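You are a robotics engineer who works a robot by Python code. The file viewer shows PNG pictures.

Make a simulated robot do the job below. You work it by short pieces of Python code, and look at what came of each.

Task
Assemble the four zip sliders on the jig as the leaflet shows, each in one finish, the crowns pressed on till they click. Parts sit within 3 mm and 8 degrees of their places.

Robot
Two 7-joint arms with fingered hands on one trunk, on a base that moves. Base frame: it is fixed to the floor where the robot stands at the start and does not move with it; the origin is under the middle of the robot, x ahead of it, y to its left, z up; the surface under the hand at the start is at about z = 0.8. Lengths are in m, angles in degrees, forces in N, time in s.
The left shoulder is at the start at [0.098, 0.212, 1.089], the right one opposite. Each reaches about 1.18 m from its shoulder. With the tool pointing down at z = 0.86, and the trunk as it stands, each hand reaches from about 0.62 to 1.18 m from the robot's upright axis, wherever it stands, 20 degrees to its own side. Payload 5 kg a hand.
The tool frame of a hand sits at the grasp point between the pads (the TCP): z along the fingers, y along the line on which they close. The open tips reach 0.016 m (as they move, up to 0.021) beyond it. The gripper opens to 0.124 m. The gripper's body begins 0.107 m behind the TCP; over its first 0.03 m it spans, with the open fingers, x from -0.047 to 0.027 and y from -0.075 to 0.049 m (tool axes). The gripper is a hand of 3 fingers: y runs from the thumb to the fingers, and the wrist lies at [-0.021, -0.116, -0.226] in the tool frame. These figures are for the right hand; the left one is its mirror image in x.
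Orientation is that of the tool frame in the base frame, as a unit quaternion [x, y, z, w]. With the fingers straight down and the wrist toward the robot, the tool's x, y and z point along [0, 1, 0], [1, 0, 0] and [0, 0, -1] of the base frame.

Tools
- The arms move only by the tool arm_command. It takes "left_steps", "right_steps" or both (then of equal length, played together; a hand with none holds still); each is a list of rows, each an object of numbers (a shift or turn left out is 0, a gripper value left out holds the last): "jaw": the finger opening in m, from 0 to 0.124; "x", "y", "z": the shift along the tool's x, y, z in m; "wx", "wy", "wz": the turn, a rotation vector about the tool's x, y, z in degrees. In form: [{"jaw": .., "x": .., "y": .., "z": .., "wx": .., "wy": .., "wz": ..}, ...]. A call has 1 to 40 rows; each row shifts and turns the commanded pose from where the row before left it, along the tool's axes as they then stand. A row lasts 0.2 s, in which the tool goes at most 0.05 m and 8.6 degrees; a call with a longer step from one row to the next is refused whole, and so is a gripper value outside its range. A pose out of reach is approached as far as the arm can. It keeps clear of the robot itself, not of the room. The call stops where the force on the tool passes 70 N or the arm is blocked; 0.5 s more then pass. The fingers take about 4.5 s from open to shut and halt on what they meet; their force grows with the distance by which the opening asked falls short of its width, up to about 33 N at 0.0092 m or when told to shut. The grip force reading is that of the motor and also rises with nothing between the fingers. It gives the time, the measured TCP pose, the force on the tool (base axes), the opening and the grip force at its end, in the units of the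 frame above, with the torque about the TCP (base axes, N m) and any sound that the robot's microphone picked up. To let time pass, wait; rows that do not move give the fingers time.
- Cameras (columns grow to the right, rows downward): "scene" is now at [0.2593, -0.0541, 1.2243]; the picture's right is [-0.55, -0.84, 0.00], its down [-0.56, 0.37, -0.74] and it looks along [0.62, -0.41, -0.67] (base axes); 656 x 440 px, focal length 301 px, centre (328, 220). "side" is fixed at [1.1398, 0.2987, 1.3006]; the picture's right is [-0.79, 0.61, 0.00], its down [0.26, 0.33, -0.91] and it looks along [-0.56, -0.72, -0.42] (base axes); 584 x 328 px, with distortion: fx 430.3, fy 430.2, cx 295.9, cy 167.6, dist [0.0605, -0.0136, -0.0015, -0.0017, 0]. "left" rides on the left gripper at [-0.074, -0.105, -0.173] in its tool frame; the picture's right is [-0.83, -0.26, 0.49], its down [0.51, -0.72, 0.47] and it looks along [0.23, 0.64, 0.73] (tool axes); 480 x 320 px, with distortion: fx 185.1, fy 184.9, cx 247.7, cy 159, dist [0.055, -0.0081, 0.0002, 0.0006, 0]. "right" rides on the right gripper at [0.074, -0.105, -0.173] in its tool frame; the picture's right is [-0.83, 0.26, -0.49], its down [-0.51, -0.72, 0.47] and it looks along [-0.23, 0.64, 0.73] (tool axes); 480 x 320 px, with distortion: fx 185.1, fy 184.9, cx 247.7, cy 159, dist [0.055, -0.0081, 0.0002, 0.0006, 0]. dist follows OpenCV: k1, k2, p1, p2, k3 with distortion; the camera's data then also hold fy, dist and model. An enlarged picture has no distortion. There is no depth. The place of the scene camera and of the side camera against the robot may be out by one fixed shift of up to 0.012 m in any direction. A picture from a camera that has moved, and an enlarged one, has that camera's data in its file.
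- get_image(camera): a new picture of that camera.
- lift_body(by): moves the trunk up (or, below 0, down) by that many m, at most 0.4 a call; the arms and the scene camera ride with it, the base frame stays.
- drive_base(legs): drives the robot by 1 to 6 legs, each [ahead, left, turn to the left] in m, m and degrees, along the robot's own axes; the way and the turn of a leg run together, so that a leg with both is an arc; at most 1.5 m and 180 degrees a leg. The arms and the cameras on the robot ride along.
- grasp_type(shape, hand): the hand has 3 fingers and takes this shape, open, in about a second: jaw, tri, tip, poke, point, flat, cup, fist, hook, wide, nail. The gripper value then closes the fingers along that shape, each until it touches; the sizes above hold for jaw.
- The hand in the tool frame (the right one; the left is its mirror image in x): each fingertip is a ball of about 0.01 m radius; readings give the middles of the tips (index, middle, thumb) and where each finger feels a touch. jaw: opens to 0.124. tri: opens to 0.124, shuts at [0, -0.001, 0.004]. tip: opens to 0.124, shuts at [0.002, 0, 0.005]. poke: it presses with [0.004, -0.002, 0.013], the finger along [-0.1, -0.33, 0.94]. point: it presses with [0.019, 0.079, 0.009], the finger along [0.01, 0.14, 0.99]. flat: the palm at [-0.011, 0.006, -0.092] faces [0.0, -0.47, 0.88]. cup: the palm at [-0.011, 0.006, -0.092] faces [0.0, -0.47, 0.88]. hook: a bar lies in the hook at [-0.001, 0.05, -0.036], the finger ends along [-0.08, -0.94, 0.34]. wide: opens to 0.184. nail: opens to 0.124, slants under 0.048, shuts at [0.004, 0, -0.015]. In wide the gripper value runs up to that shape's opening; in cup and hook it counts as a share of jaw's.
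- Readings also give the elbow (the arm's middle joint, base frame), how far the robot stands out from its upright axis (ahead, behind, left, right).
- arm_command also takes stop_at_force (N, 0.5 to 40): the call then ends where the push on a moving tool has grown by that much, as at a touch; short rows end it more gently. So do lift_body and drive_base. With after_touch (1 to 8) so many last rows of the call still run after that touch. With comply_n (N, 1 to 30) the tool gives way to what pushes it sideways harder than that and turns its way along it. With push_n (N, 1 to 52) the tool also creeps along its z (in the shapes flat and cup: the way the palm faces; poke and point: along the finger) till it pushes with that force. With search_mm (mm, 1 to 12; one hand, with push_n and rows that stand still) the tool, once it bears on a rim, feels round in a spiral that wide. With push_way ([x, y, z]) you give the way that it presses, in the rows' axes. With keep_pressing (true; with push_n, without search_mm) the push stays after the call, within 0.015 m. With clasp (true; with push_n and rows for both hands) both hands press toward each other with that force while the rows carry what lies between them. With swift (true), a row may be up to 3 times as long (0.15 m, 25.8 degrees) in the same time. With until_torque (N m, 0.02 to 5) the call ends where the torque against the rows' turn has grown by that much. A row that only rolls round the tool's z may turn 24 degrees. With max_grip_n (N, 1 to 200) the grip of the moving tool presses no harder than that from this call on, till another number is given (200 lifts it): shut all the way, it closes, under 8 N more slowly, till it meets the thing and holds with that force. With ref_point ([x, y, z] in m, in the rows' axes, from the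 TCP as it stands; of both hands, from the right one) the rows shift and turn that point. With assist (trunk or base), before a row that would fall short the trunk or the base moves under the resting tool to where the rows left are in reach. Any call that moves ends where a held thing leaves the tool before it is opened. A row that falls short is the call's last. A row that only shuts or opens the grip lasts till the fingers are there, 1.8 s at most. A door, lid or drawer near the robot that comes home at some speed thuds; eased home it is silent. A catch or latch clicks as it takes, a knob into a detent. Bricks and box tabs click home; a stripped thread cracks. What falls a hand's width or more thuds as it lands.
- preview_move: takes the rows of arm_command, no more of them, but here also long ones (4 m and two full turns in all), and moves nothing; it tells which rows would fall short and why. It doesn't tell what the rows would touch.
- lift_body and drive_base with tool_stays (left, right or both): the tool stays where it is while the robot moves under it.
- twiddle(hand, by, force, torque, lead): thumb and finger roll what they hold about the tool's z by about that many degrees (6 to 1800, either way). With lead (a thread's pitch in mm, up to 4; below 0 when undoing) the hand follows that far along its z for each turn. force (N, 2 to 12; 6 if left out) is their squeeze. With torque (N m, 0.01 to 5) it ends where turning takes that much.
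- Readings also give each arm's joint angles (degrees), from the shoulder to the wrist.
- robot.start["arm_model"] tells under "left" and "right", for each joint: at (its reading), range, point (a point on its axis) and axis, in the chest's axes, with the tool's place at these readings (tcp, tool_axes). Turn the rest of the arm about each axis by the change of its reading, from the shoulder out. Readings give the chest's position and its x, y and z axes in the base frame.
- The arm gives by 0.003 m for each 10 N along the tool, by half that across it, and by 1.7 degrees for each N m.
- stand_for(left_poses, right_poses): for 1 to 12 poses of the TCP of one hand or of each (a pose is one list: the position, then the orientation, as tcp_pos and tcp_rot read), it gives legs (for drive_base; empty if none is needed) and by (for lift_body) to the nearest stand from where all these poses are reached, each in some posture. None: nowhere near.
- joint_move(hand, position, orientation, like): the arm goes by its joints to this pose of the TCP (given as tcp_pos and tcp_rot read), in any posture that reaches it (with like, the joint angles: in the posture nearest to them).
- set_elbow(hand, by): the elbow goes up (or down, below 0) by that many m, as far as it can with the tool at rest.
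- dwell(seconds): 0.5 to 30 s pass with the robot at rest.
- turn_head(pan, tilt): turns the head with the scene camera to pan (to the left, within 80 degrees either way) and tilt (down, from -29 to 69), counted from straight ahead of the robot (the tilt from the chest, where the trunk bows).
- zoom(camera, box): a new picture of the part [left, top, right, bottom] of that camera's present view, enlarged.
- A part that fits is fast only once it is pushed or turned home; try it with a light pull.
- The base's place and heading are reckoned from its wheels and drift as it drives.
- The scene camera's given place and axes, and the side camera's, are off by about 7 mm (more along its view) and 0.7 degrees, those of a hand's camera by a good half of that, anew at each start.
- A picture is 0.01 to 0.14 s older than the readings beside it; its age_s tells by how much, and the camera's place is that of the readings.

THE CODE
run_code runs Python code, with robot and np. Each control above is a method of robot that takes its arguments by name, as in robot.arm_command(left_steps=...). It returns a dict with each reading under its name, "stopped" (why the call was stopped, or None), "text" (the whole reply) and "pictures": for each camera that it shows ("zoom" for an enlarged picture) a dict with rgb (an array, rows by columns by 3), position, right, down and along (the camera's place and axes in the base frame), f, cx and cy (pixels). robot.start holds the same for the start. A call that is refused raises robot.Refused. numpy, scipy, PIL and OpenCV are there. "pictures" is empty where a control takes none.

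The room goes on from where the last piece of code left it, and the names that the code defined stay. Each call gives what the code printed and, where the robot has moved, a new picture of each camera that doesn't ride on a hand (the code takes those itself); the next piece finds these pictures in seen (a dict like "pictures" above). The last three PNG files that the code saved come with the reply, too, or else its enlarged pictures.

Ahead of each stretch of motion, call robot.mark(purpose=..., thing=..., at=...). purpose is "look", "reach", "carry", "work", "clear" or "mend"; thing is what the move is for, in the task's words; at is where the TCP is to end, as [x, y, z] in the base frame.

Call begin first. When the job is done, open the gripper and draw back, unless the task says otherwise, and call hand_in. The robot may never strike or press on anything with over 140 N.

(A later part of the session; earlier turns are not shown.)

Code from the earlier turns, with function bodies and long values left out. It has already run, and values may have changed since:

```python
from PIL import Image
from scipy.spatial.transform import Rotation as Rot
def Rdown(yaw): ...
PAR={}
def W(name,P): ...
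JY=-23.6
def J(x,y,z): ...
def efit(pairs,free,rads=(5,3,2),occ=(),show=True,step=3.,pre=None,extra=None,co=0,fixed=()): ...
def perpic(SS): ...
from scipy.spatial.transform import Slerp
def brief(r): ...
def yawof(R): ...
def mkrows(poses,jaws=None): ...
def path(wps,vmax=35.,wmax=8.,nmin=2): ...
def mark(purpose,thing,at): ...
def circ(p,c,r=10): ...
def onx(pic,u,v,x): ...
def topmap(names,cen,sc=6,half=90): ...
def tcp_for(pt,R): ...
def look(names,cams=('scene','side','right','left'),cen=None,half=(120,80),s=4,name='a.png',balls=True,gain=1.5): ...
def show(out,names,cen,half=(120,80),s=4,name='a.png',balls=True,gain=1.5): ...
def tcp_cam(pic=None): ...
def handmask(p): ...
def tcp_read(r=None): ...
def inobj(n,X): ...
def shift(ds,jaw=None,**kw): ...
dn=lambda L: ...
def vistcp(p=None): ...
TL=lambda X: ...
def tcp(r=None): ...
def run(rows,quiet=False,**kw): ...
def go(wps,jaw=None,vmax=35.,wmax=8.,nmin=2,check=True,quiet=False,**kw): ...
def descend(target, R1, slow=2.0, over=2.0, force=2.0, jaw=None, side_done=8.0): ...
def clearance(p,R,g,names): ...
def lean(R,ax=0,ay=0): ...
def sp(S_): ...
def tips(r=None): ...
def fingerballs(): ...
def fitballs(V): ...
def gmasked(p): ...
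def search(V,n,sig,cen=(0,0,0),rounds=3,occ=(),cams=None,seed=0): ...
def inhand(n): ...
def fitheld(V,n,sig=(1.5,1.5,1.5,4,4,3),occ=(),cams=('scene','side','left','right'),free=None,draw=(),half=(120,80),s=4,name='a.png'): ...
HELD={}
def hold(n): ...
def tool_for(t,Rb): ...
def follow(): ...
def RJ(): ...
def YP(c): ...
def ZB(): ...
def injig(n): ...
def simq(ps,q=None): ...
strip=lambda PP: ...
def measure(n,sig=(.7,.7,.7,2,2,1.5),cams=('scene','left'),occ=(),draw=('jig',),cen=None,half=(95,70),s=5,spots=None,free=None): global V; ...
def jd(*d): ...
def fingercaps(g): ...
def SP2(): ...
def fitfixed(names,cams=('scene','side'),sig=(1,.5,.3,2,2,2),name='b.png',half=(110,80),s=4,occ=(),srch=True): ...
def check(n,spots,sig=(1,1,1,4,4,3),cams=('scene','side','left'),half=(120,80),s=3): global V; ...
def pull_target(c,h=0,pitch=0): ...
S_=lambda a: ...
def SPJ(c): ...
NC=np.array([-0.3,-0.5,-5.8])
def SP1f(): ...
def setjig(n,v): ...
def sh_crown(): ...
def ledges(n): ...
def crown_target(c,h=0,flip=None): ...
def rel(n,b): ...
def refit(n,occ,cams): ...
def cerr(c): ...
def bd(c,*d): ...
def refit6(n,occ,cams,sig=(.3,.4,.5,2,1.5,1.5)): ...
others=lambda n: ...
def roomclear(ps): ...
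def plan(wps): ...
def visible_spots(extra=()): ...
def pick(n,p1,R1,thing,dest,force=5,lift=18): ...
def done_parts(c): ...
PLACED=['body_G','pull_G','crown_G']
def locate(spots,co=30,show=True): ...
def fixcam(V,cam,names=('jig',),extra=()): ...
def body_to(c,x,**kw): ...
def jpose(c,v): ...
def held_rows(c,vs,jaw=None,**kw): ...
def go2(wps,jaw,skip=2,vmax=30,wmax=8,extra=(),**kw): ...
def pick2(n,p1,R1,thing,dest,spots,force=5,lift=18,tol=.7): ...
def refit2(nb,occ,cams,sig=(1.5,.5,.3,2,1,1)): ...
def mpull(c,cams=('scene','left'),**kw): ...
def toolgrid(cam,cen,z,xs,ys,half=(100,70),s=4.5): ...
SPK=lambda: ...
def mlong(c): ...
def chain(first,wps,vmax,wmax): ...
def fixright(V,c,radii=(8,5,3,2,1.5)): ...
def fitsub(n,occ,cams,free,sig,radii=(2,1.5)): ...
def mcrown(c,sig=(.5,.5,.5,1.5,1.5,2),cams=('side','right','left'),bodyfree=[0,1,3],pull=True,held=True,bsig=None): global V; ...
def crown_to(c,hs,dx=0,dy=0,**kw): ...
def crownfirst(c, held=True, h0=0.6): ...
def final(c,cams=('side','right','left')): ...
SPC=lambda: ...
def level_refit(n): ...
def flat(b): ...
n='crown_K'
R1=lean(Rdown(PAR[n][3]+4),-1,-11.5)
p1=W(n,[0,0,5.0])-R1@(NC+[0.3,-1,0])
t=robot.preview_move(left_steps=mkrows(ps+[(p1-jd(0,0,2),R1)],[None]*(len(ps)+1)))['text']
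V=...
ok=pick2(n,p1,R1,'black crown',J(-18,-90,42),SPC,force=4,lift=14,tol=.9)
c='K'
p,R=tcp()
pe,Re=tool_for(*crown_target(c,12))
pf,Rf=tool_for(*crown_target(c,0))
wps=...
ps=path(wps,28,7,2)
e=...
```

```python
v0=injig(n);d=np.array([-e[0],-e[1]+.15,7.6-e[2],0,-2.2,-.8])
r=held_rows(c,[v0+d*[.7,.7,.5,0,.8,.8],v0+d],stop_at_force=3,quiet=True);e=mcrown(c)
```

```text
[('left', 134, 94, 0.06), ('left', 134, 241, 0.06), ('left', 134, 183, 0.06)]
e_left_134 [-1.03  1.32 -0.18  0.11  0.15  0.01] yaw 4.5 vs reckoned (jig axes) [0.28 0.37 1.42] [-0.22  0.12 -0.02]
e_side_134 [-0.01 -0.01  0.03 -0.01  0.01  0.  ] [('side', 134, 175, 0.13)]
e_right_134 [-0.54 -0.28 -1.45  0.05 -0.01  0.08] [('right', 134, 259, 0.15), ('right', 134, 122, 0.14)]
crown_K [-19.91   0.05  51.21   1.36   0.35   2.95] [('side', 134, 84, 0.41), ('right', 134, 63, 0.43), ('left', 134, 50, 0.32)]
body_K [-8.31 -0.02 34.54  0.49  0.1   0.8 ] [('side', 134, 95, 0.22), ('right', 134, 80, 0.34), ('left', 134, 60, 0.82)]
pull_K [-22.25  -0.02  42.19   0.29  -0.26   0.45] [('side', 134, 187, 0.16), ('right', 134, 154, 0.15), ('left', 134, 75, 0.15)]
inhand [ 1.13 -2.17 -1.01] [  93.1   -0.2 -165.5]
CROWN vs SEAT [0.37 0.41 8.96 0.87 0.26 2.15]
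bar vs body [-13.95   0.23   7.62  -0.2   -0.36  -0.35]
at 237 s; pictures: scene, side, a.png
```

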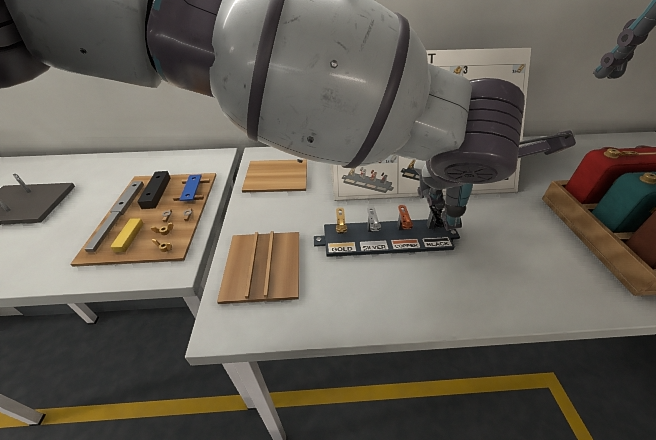

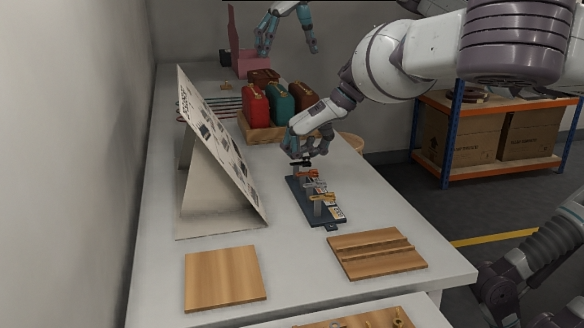

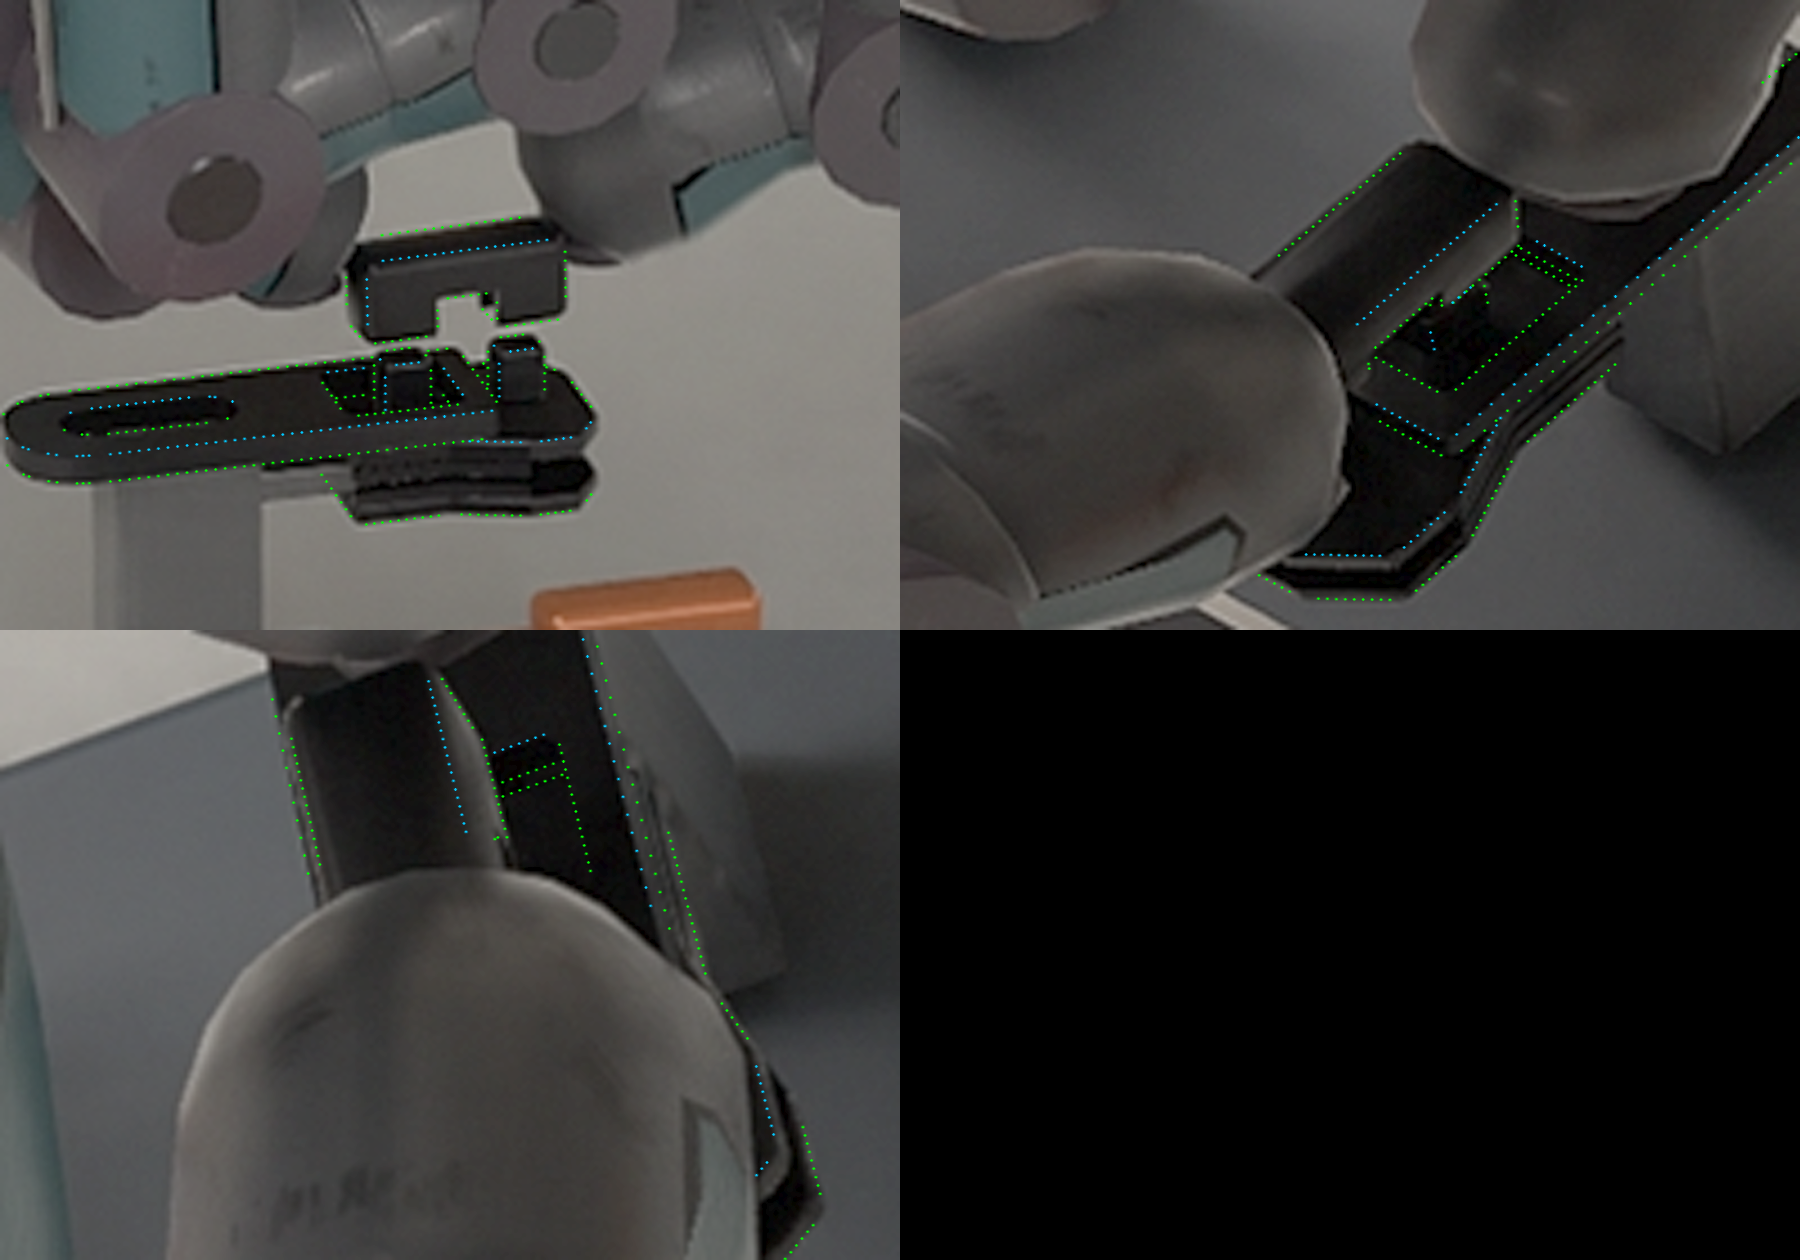

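```python
mark('work','black crown',tool_for(*crown_target(c,0))[0])
r=shift([bd(c,-.15,-.05,-1.2),[0,0,-.8]],stop_at_force=3,quiet=True);e=mcrown(c)
```

```text
[('left', 135, 89, 0.04), ('left', 135, 222, 0.05), ('left', 135, 171, 0.06)]
e_left_135 [-1.08  0.23  0.59  0.05  0.11  0.  ] yaw 4.5 vs reckoned (jig axes) [ 0.06  0.34 -0.08] [ 0.01 -0.02  0.  ]
e_side_135 [-0.01  0.    0.01 -0.    0.    0.  ] [('side', 135, 179, 0.16)]
e_right_135 [-0.65  0.33 -1.03 -0.01  0.01  0.04] [('right', 135, 258, 0.13), ('right', 135, 126, 0.17)]
crown_K [-19.94   0.46  49.16   0.36  -0.86   3.49] [('side', 135, 72, 0.47), ('right', 135, 63, 0.43), ('left', 135, 55, 0.22)]
body_K [-8.32  0.05 34.54  0.32  0.1   0.8 ] [('side', 135, 83, 0.24), ('right', 135, 74, 0.41), ('left', 135, 68, 0.62)]
pull_K [-22.2    0.    42.01   0.27  -0.49   0.35] [('side', 135, 180, 0.24), ('right', 135, 146, 0.22), ('left', 135, 71, 0.21)]
inhand [ 1.21 -2.11 -1.07] [  94.3    0.7 -164.9]
CROWN vs SEAT [ 0.36  0.68  6.91  0.06 -0.96  2.69]
bar vs body [-13.9    0.13   7.44  -0.04  -0.59  -0.45]
at 238 s; pictures: scene, side, a.png
```

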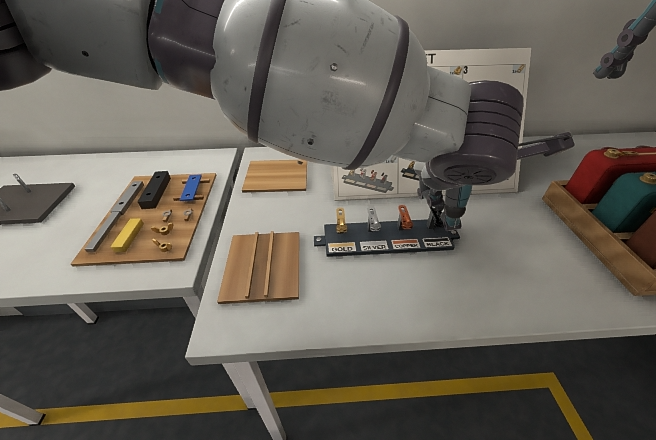

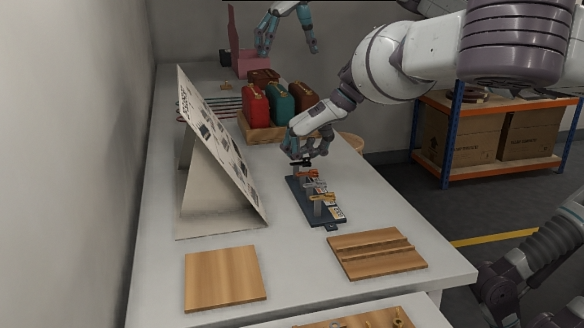

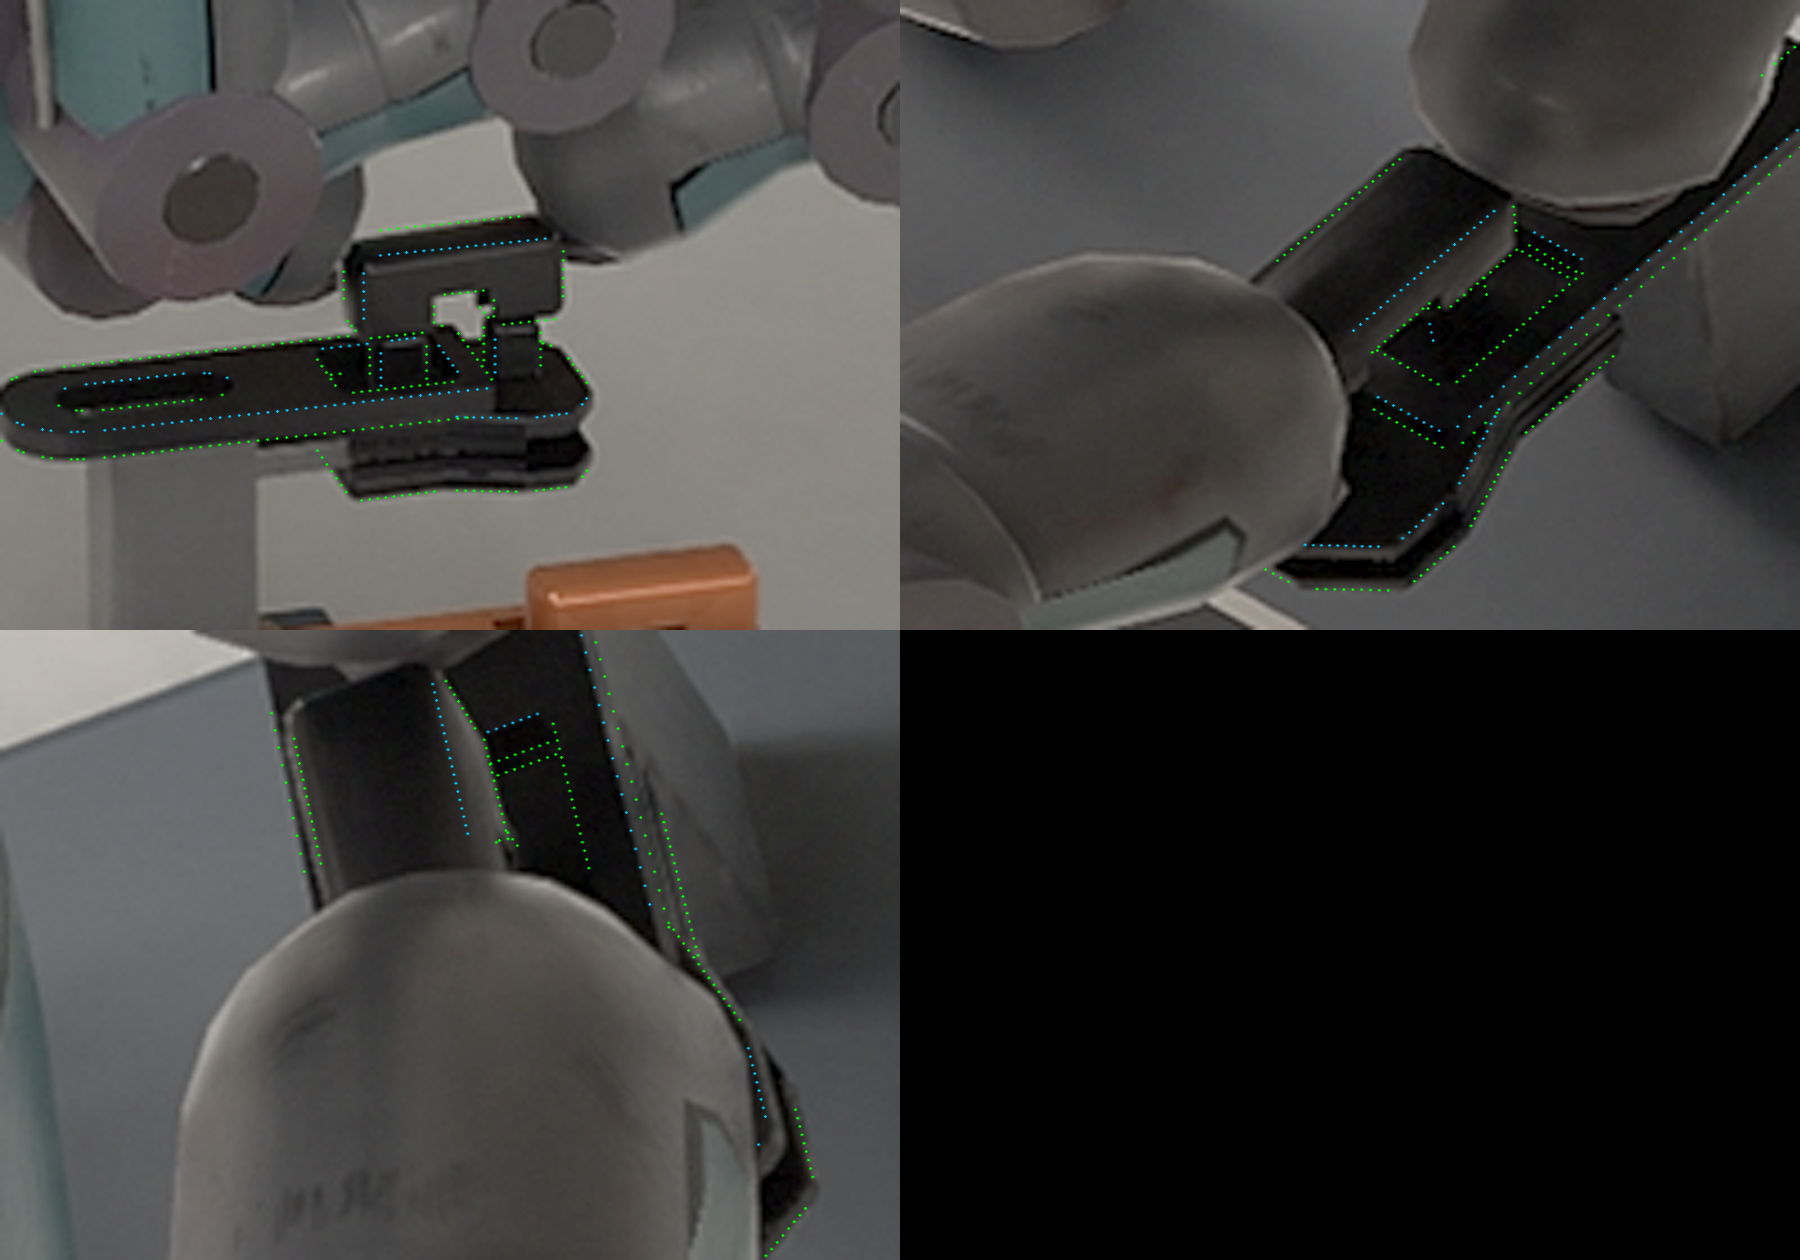

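```python
r=shift([bd(c,-.2,-.25,-.6),[0,0,-.8],[0,0,-.8],[0,0,-.8]],stop_at_force=3);e=mcrown(c,bsig=(.4,.3,.1,1,.5,1))
```

```text
t: 238.9
left_tcp_pos: [0.5304, -0.468, 0.8553]
left_tcp_rot: [0.81, 0.578, -0.085, 0.055]
left_ft_force: [0.3, -0.9, -1.4]
left_torque: [0.01, 0.01, -0.02]
left_finger_gap: 0.0118
left_grip_force: 4.0
left_fingertips: [[-0.0046, 0.0151, -0.0148], [0.013, -0.0042, -0.0662], [-0.0032, -0.0196, -0.0157]]
left_touch: [[0.0007, 0.0081, -0.0062], -, [0.0022, -0.0126, -0.0064]]
left_joint angles: [142.4, 5.8, -107.1, 107.6, 61.3, -70.9, 115.9]
left_elbow: [0.6064, 0.0212, 1.21]
left joints allow a turn about the tool's z of: [70.0, -110.0]
chest position: [0.078, -0.027, 1.0986]
stopped: None
[('left', 136, 92, 0.05), ('left', 136, 222, 0.07), ('left', 136, 172, 0.07)]
e_left_136 [-0.64  0.7  -0.26  0.11  0.08  0.08] yaw 4.5 vs reckoned (jig axes) [ 0.22 -0.54  0.27] [-0.01  0.04 -0.01]
e_side_136 [ 0.  0.  0. -0.  0.  0.] [('side', 136, 192, 0.14)]
e_right_136 [-0.37  0.22 -1.23 -0.    0.03  0.07] [('right', 136, 232, 0.13), ('right', 136, 121, 0.17)]
crown_K [-19.99  -0.3   46.22   0.89  -0.09   4.12] [('side', 136, 85, 0.5), ('right', 136, 66, 0.59), ('left', 136, 56, 0.25)]
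body_K [-8.26  0.06 34.59  0.94 -0.04 -0.19] [('side', 136, 59, 0.31), ('right', 136, 66, 0.37), ('left', 136, 32, 0.72)]
pull_K [-22.31   0.06  41.82   0.03  -0.73  -0.1 ] [('side', 136, 192, 0.33), ('right', 136, 115, 0.3), ('left', 136, 51, 0.3)]
inhand [ 1.28 -2.17 -0.87] [  93.6    0.1 -164.3]
CROWN vs SEAT [ 0.28 -0.21  3.96 -0.05 -0.05  4.31]
bar vs body [-14.03   0.21   7.25  -0.92  -0.69   0.09]
at 239 s; pictures: scene, side, a.png
```

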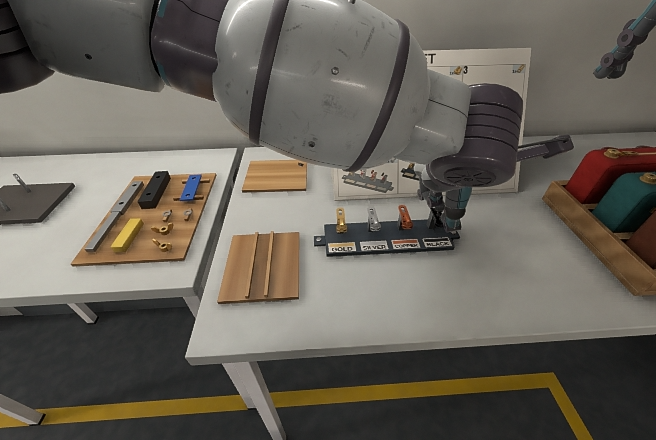

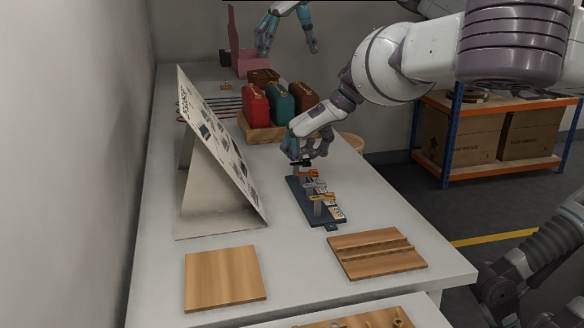

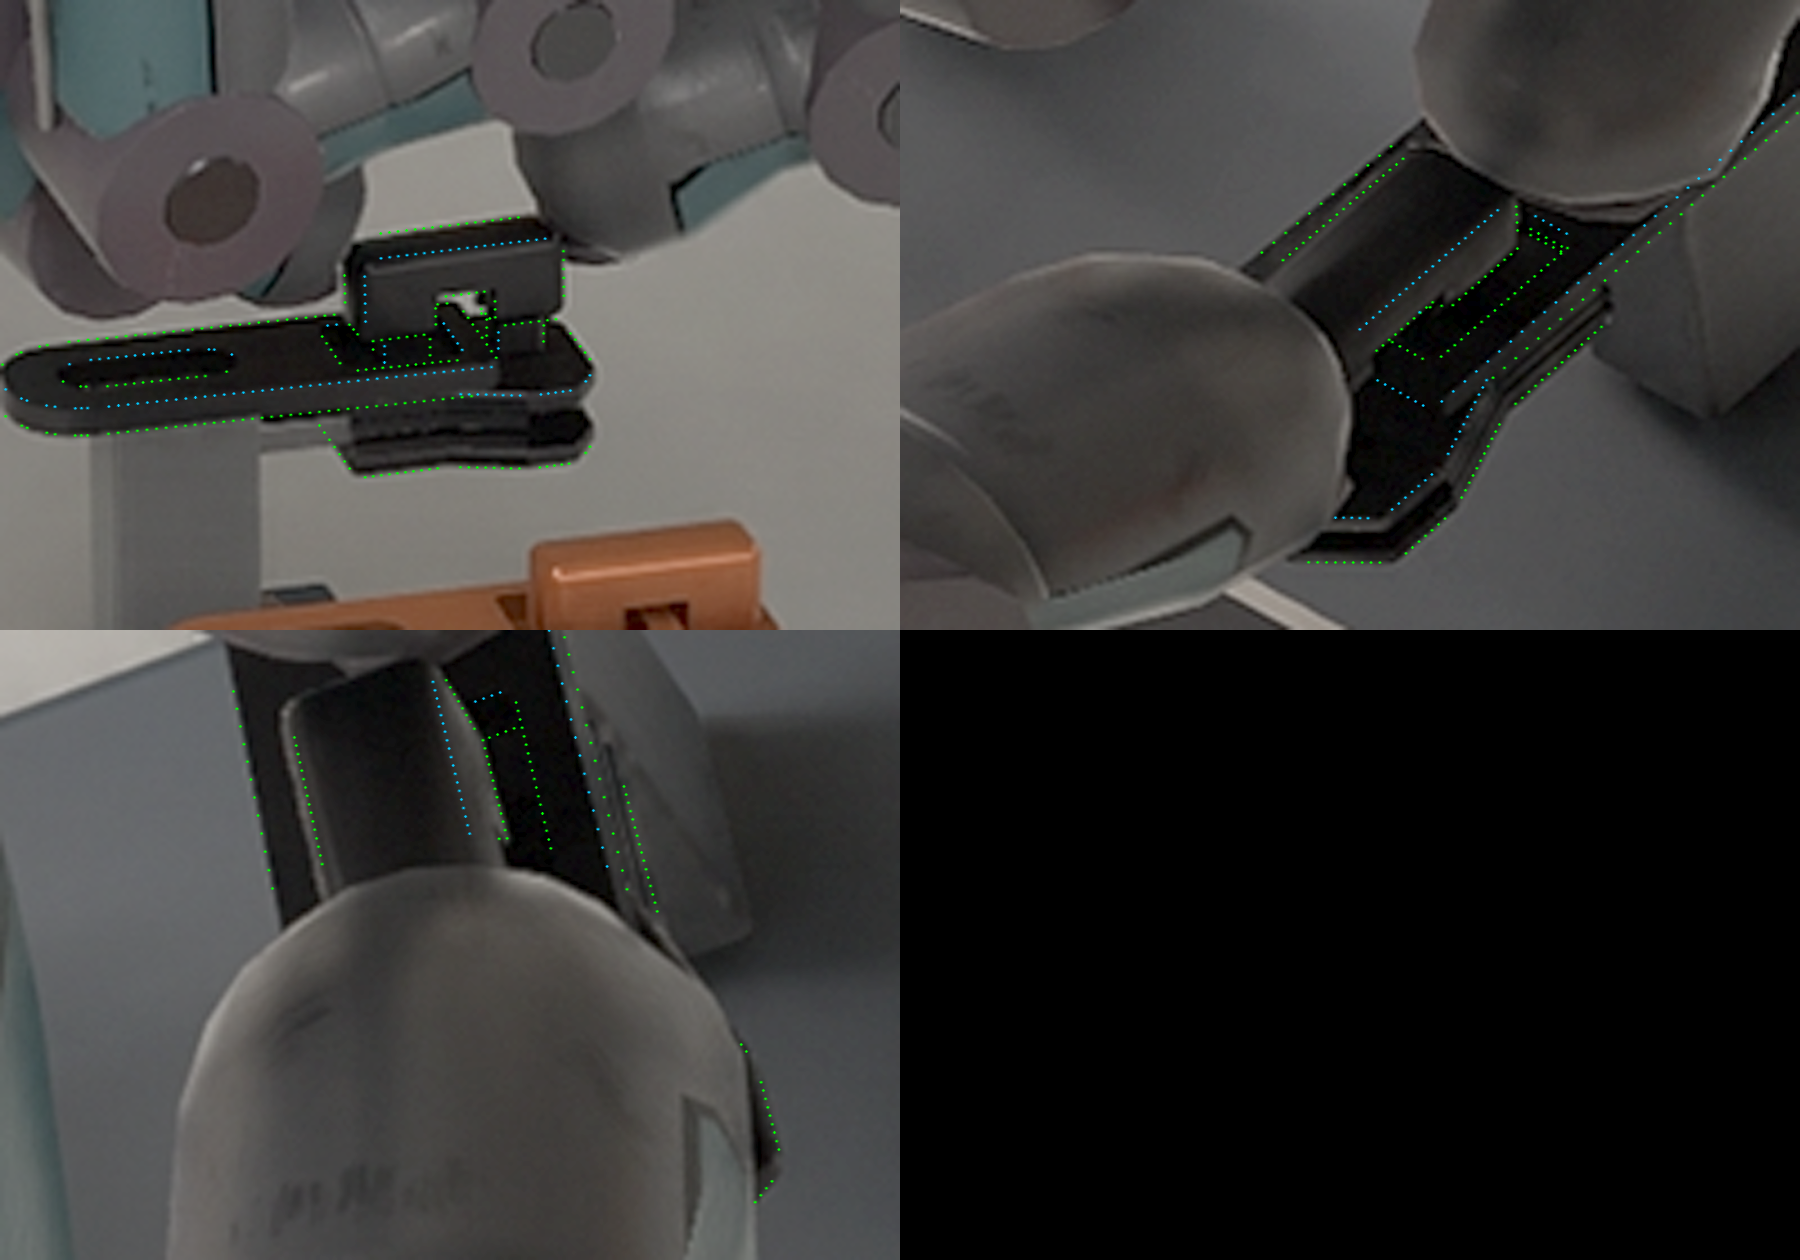

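```python
setjig('pull_K',[-22.22,-.03,42.25,.33,-.1,.4])
r=shift([jd(0,.3,-.8),[0,0,-.8],[0,0,-.8],[0,0,-.65],[0,0,-.65],[0,0,-.6],[0,0,0],[0,0,0]],stop_at_force=4.5);print([l for l in r['text'].split('\n') if 'heard' in l]);e=crownfirst(c)
```

```text
t: 240.7
left_tcp_pos: [0.5291, -0.4674, 0.8516]
left_tcp_rot: [0.81, 0.578, -0.085, 0.055]
left_ft_force: [0.6, 0.0, 3.4]
left_mean force: [0.72, -0.14, 3.16]
left_torque: [0.02, -0.03, 0.01]
left_finger_gap: 0.0123
left_grip_force: 3.8
left_fingertips: [[-0.0046, 0.0151, -0.0148], [0.013, -0.0042, -0.0662], [-0.0032, -0.0196, -0.0157]]
left_touch: [[-0.0007, 0.008, -0.0054], -, [0.002, -0.0121, -0.0066]]
left_joint angles: [142.0, 5.8, -107.2, 107.6, 60.8, -70.9, 116.1]
left_elbow: [0.6032, 0.0175, 1.2083]
left joints allow a turn about the tool's z of: [70.0, -110.0]
chest position: [0.0779, -0.0269, 1.0986]
heard: snap
stopped: None
['heard: snap']
[('left', 137, 86, 0.04), ('left', 137, 217, 0.05), ('left', 137, 168, 0.06)]
e_left_137 [-1.1   2.02  0.69  0.17  0.06  0.03] yaw 4.55 vs reckoned (jig axes) [ 0.08 -0.07 -0.01] [ 0.1  -0.03  0.06]
e_side_137 [-0.01  0.01  0.02 -0.    0.01  0.  ] [('side', 137, 213, 0.2)]
e_right_137 [-0.17 -0.14 -1.04  0.04  0.06  0.05] [('right', 137, 236, 0.12), ('right', 137, 119, 0.15)]
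crown_K [-20.    -0.33  42.69   1.53  -0.01  -0.56] [('side', 137, 65, 0.33), ('right', 137, 72, 0.63), ('left', 137, 55, 0.45)]
body_K [-8.15  0.11 34.59  0.94 -0.04 -0.19] [('side', 137, 49, 0.33), ('right', 137, 59, 0.85), ('left', 137, 25, 0.93)]
inhand [ 0.89 -2.28 -1.57] [  93.     0.1 -169.1]
CROWN vs SEAT [ 0.15 -0.26  0.43  0.59  0.03 -0.38]
bar vs body [-14.07   0.07   7.67  -0.61  -0.06   0.59]
body_K [-8.06  0.34 34.59  2.93  0.33 -0.58] [('side', 137, 53, 0.19), ('right', 137, 62, 0.38), ('left', 137, 44, 0.4)]
pull_K [-22.11   0.01  41.6    0.07  -1.25  -0.47] [('side', 137, 139, 0.62), ('right', 137, 96, 0.41), ('left', 137, 66, 0.44)]
CROWN vs SEAT [-0.   -0.13  0.34 -1.4  -0.32  0.02]
bar vs body [-14.09   0.32   6.93  -2.87  -1.56   0.12]
at 241 s; pictures: scene, side, a.png
```

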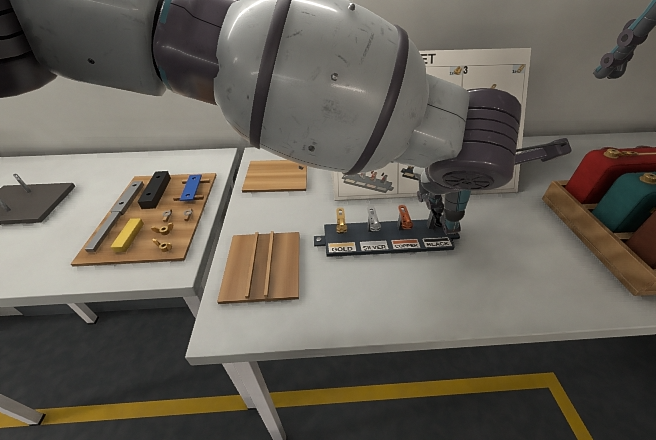

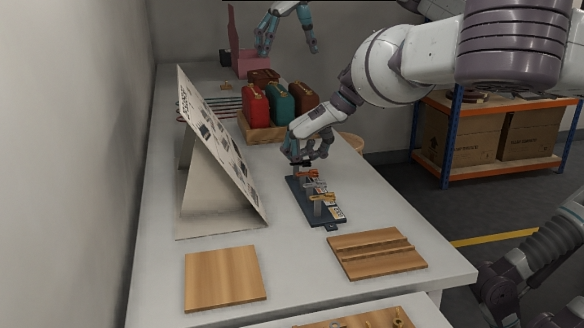

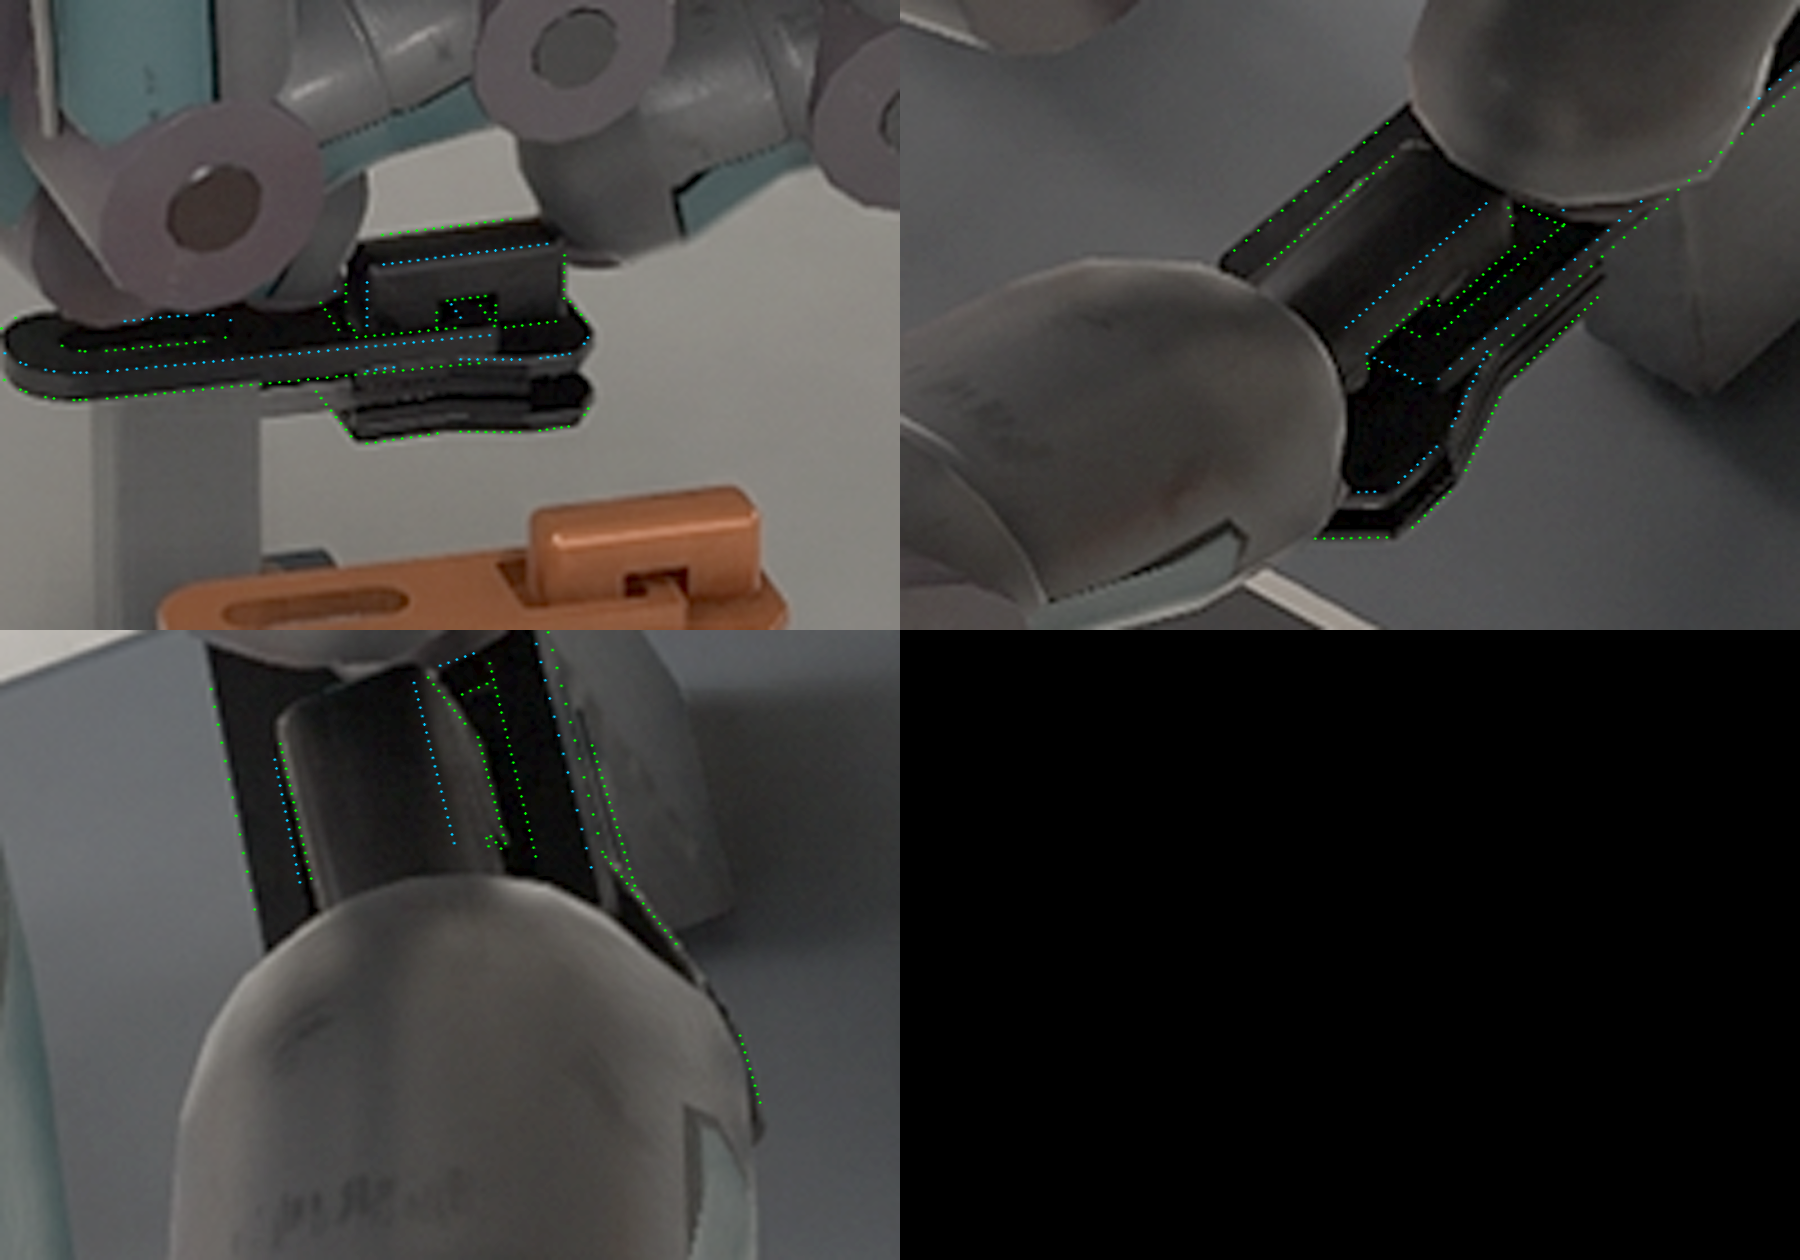

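```python
setjig('pull_K',[-22.22,-.03,42.6,.33,.6,.4])
r=shift([jd(.1,.05,.72)]*4+[[0,0,0]]*3);print([l for l in r['text'].split('\n') if 'heard' in l]);e=crownfirst(c)
```

```text
t: 242.2
left_tcp_pos: [0.5299, -0.4678, 0.8526]
left_tcp_rot: [0.81, 0.578, -0.085, 0.055]
left_ft_force: [-0.8, -0.3, -1.6]
left_mean force: [-0.13, -0.58, -0.97]
left_torque: [0.01, 0.01, -0.01]
left_finger_gap: 0.0118
left_grip_force: 4.0
left_fingertips: [[-0.0046, 0.0151, -0.0148], [0.013, -0.0042, -0.0662], [-0.0032, -0.0196, -0.0157]]
left_touch: [[0.0002, 0.0079, -0.0054], -, [0.0018, -0.0126, -0.0062]]
left_joint angles: [142.1, 5.9, -107.1, 107.7, 61.0, -71.0, 116.0]
left_elbow: [0.607, 0.0211, 1.2096]
left joints allow a turn about the tool's z of: [70.0, -110.0]
chest position: [0.0781, -0.0271, 1.0986]
stopped: None
[]
[('left', 138, 90, 0.06), ('left', 138, 222, 0.05), ('left', 138, 173, 0.06)]
e_left_138 [-0.2   2.47 -0.46  0.04  0.08  0.02] yaw 4.5 vs reckoned (jig axes) [-0.68  0.33 -1.64] [-0.06  0.09 -0.05]
e_side_138 [ 0.01 -0.02  0.02 -0.01  0.01  0.  ] [('side', 138, 195, 0.13)]
e_right_138 [-0.14 -0.14 -1.71  0.05  0.04  0.03] [('right', 138, 245, 0.18), ('right', 138, 113, 0.11)]
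crown_K [-20.28   0.19  43.37   1.86   0.14  -0.86] [('side', 138, 63, 0.26), ('right', 138, 69, 0.66), ('left', 138, 51, 0.4)]
body_K [-7.89  0.41 34.59  2.93  0.33 -0.58] [('side', 138, 47, 0.91), ('right', 138, 39, 0.83), ('left', 138, 16, 0.85)]
inhand [ 0.99 -2.28 -1.02] [  92.6    0.1 -169.3]
CROWN vs SEAT [-0.43  0.33  1.03 -1.07 -0.18 -0.28]
bar vs body [-14.38   0.21   7.93  -2.59   0.29   0.99]
body_K [-8.6   0.88 35.25  2.2   0.09  0.24] [('side', 138, 57, 0.26), ('right', 138, 63, 0.24), ('left', 138, 30, 0.43)]
pull_K [-22.02   0.12  42.29   0.01  -0.12   1.1 ] [('side', 138, 153, 0.45), ('right', 138, 119, 0.48), ('left', 138, 70, 0.4)]
CROWN vs SEAT [ 0.29 -0.2   0.42 -0.34  0.05 -1.1 ]
bar vs body [-13.45  -0.21   7.03  -2.18  -0.21   0.87]
at 242 s; pictures: scene, side, a.png
```

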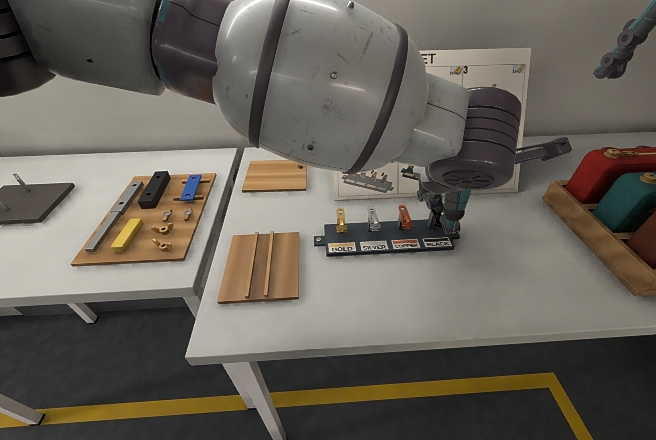

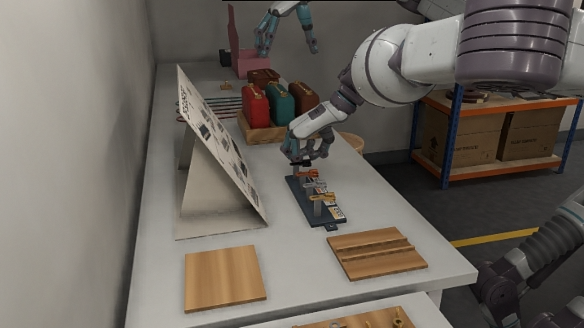

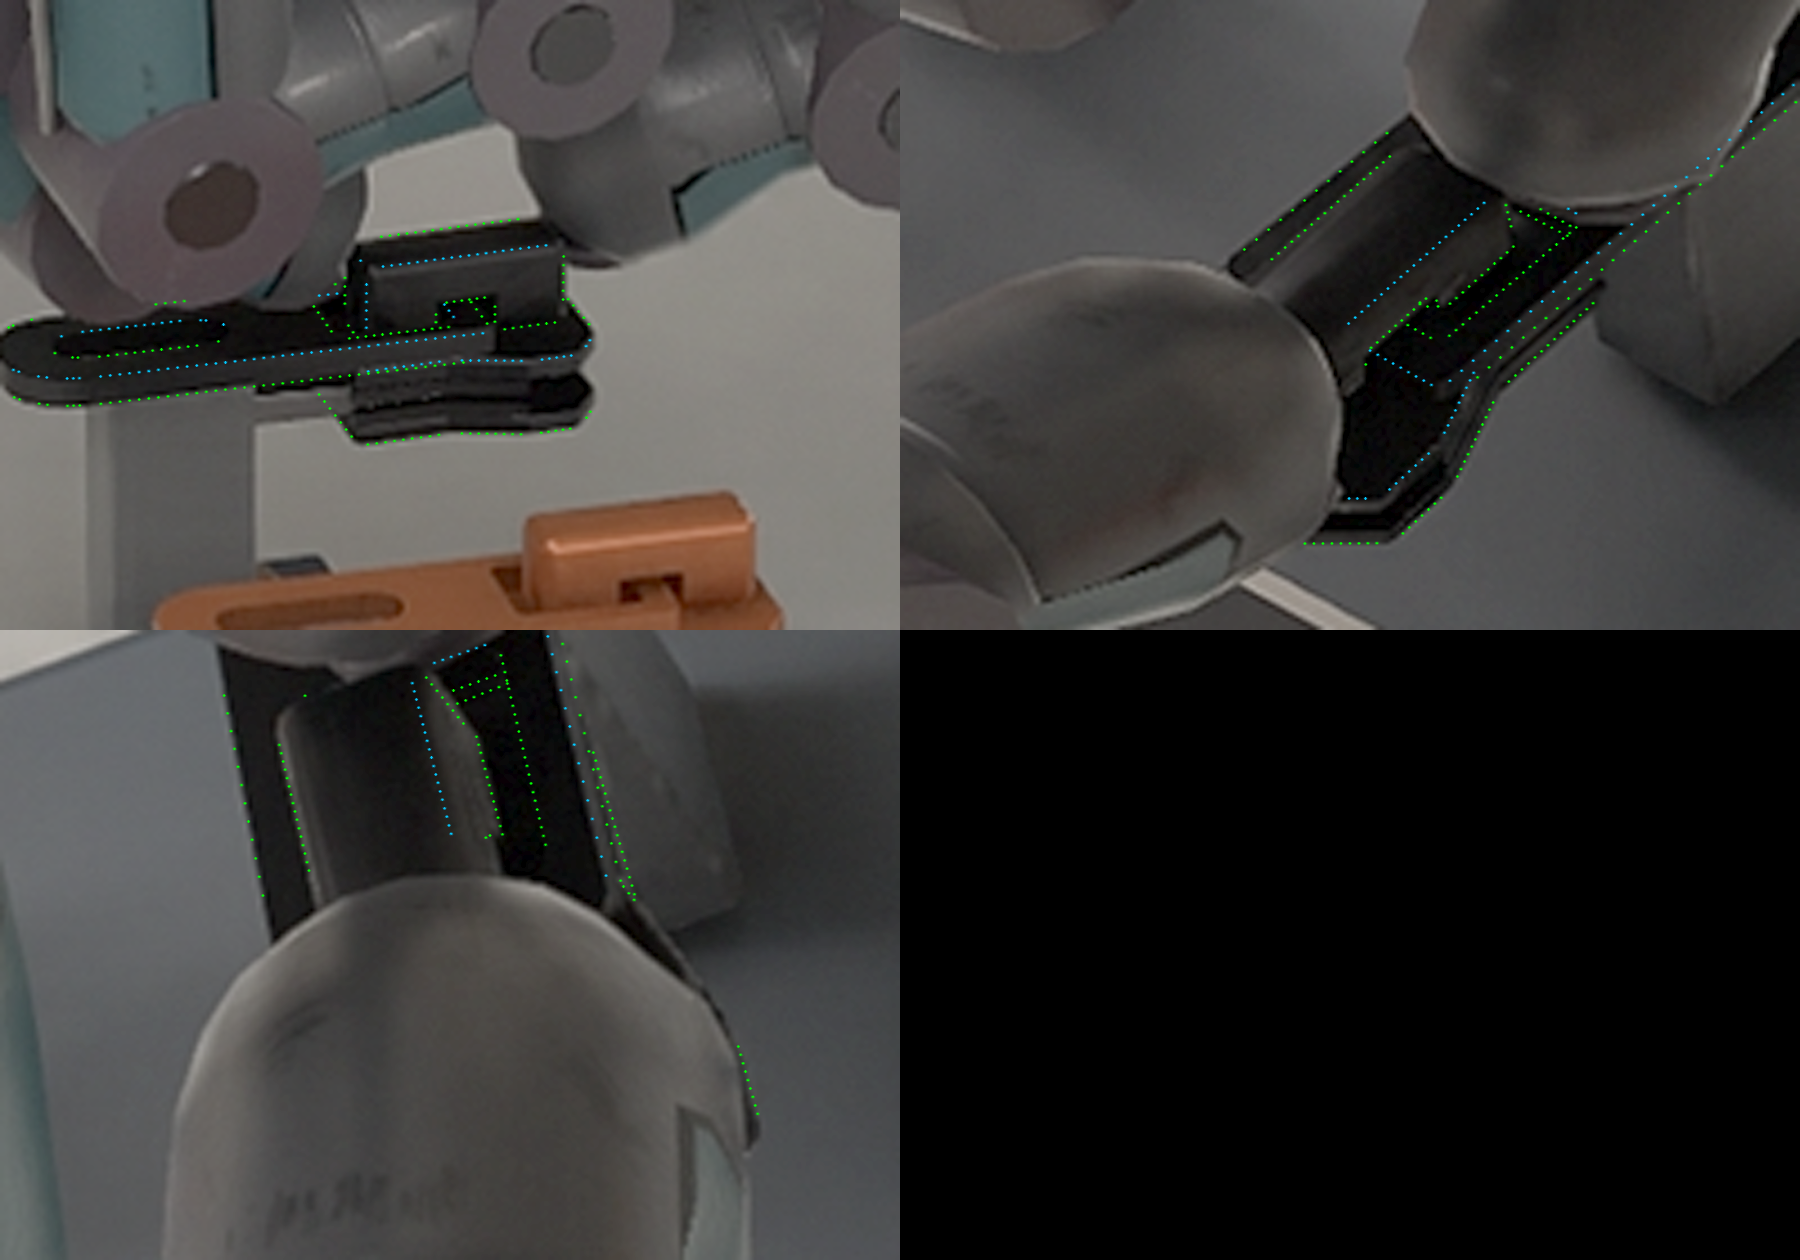

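```python
pe=J(-40,215,110);Re=Rdown(JY-5)
mark('clear','black crown',pe)
p,R=tcp();r=run(mkrows([(p+jd(.3,-.2,-.9),R)],[None])+[dict(jaw=0.025)],quiet=True);HELD.clear();PLACED.append('crown_K')
setjig('crown_K',[-20.1,0,42.7,1.8,0,0]);setjig('body_K',[-8.15,.4,34.5,1.8,0,0]);setjig('pull_K',[-22.2,0,42.25,.3,0,.3])
locate(SPJ('K'));print(r['left_finger_gap'],r.get('left_touch'))
p,R=tcp();sl=Slerp([0,1],Rot.from_matrix([R,Re]))
wps=[(p+jd(0,0,20),S_(.0)),(p+jd(-4,30,52),S_(.12)),(J(-32,70,106),S_(.6)),(pe,Re)]
if plan(wps) and r['left_finger_gap']>.02:
    r=go2(wps,0.09,skip=2,vmax=30)
```

```text
[('left', 139, 86, 0.03), ('left', 139, 213, 0.06), ('left', 139, 155, 0.07)]
e_left_139 [-0.92  1.63  0.08  0.14  0.09  0.09] yaw 4.54 vs reckoned (jig axes) [0.74 0.07 0.75] [ 0.08 -0.15  0.04]
0.0238 None
room [301, 304, 113, 140] q [ 154.   41. -113.  129.   66.  -68.   85.] min elbow z 1.22 True
t: 246.6
left_tcp_pos: [0.6289, -0.1774, 0.9178]
left_tcp_rot: [0.861, 0.509, 0.0, 0.003]
left_ft_force: [0.7, 0.1, 0.3]
left_torque: [-0.01, 0.0, -0.03]
left_finger_gap: 0.0899
left_grip_force: 0.0
left_fingertips: [[-0.0007, 0.0549, 0.0044], [0.0127, -0.0054, -0.057], [0.0003, -0.0555, 0.0036]]
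left_joint angles: [150.2, 42.8, -109.2, 129.0, 64.4, -69.6, 84.3]
left_elbow: [0.5905, 0.3271, 1.2309]
left joints allow a turn about the tool's z of: [240.0, -100.0]
chest position: [0.0759, -0.029, 1.1002]
stopped: None
at 247 s; pictures: scene, side, 1618_zoom.png, 1619_zoom.png, 1620_zoom.png
```

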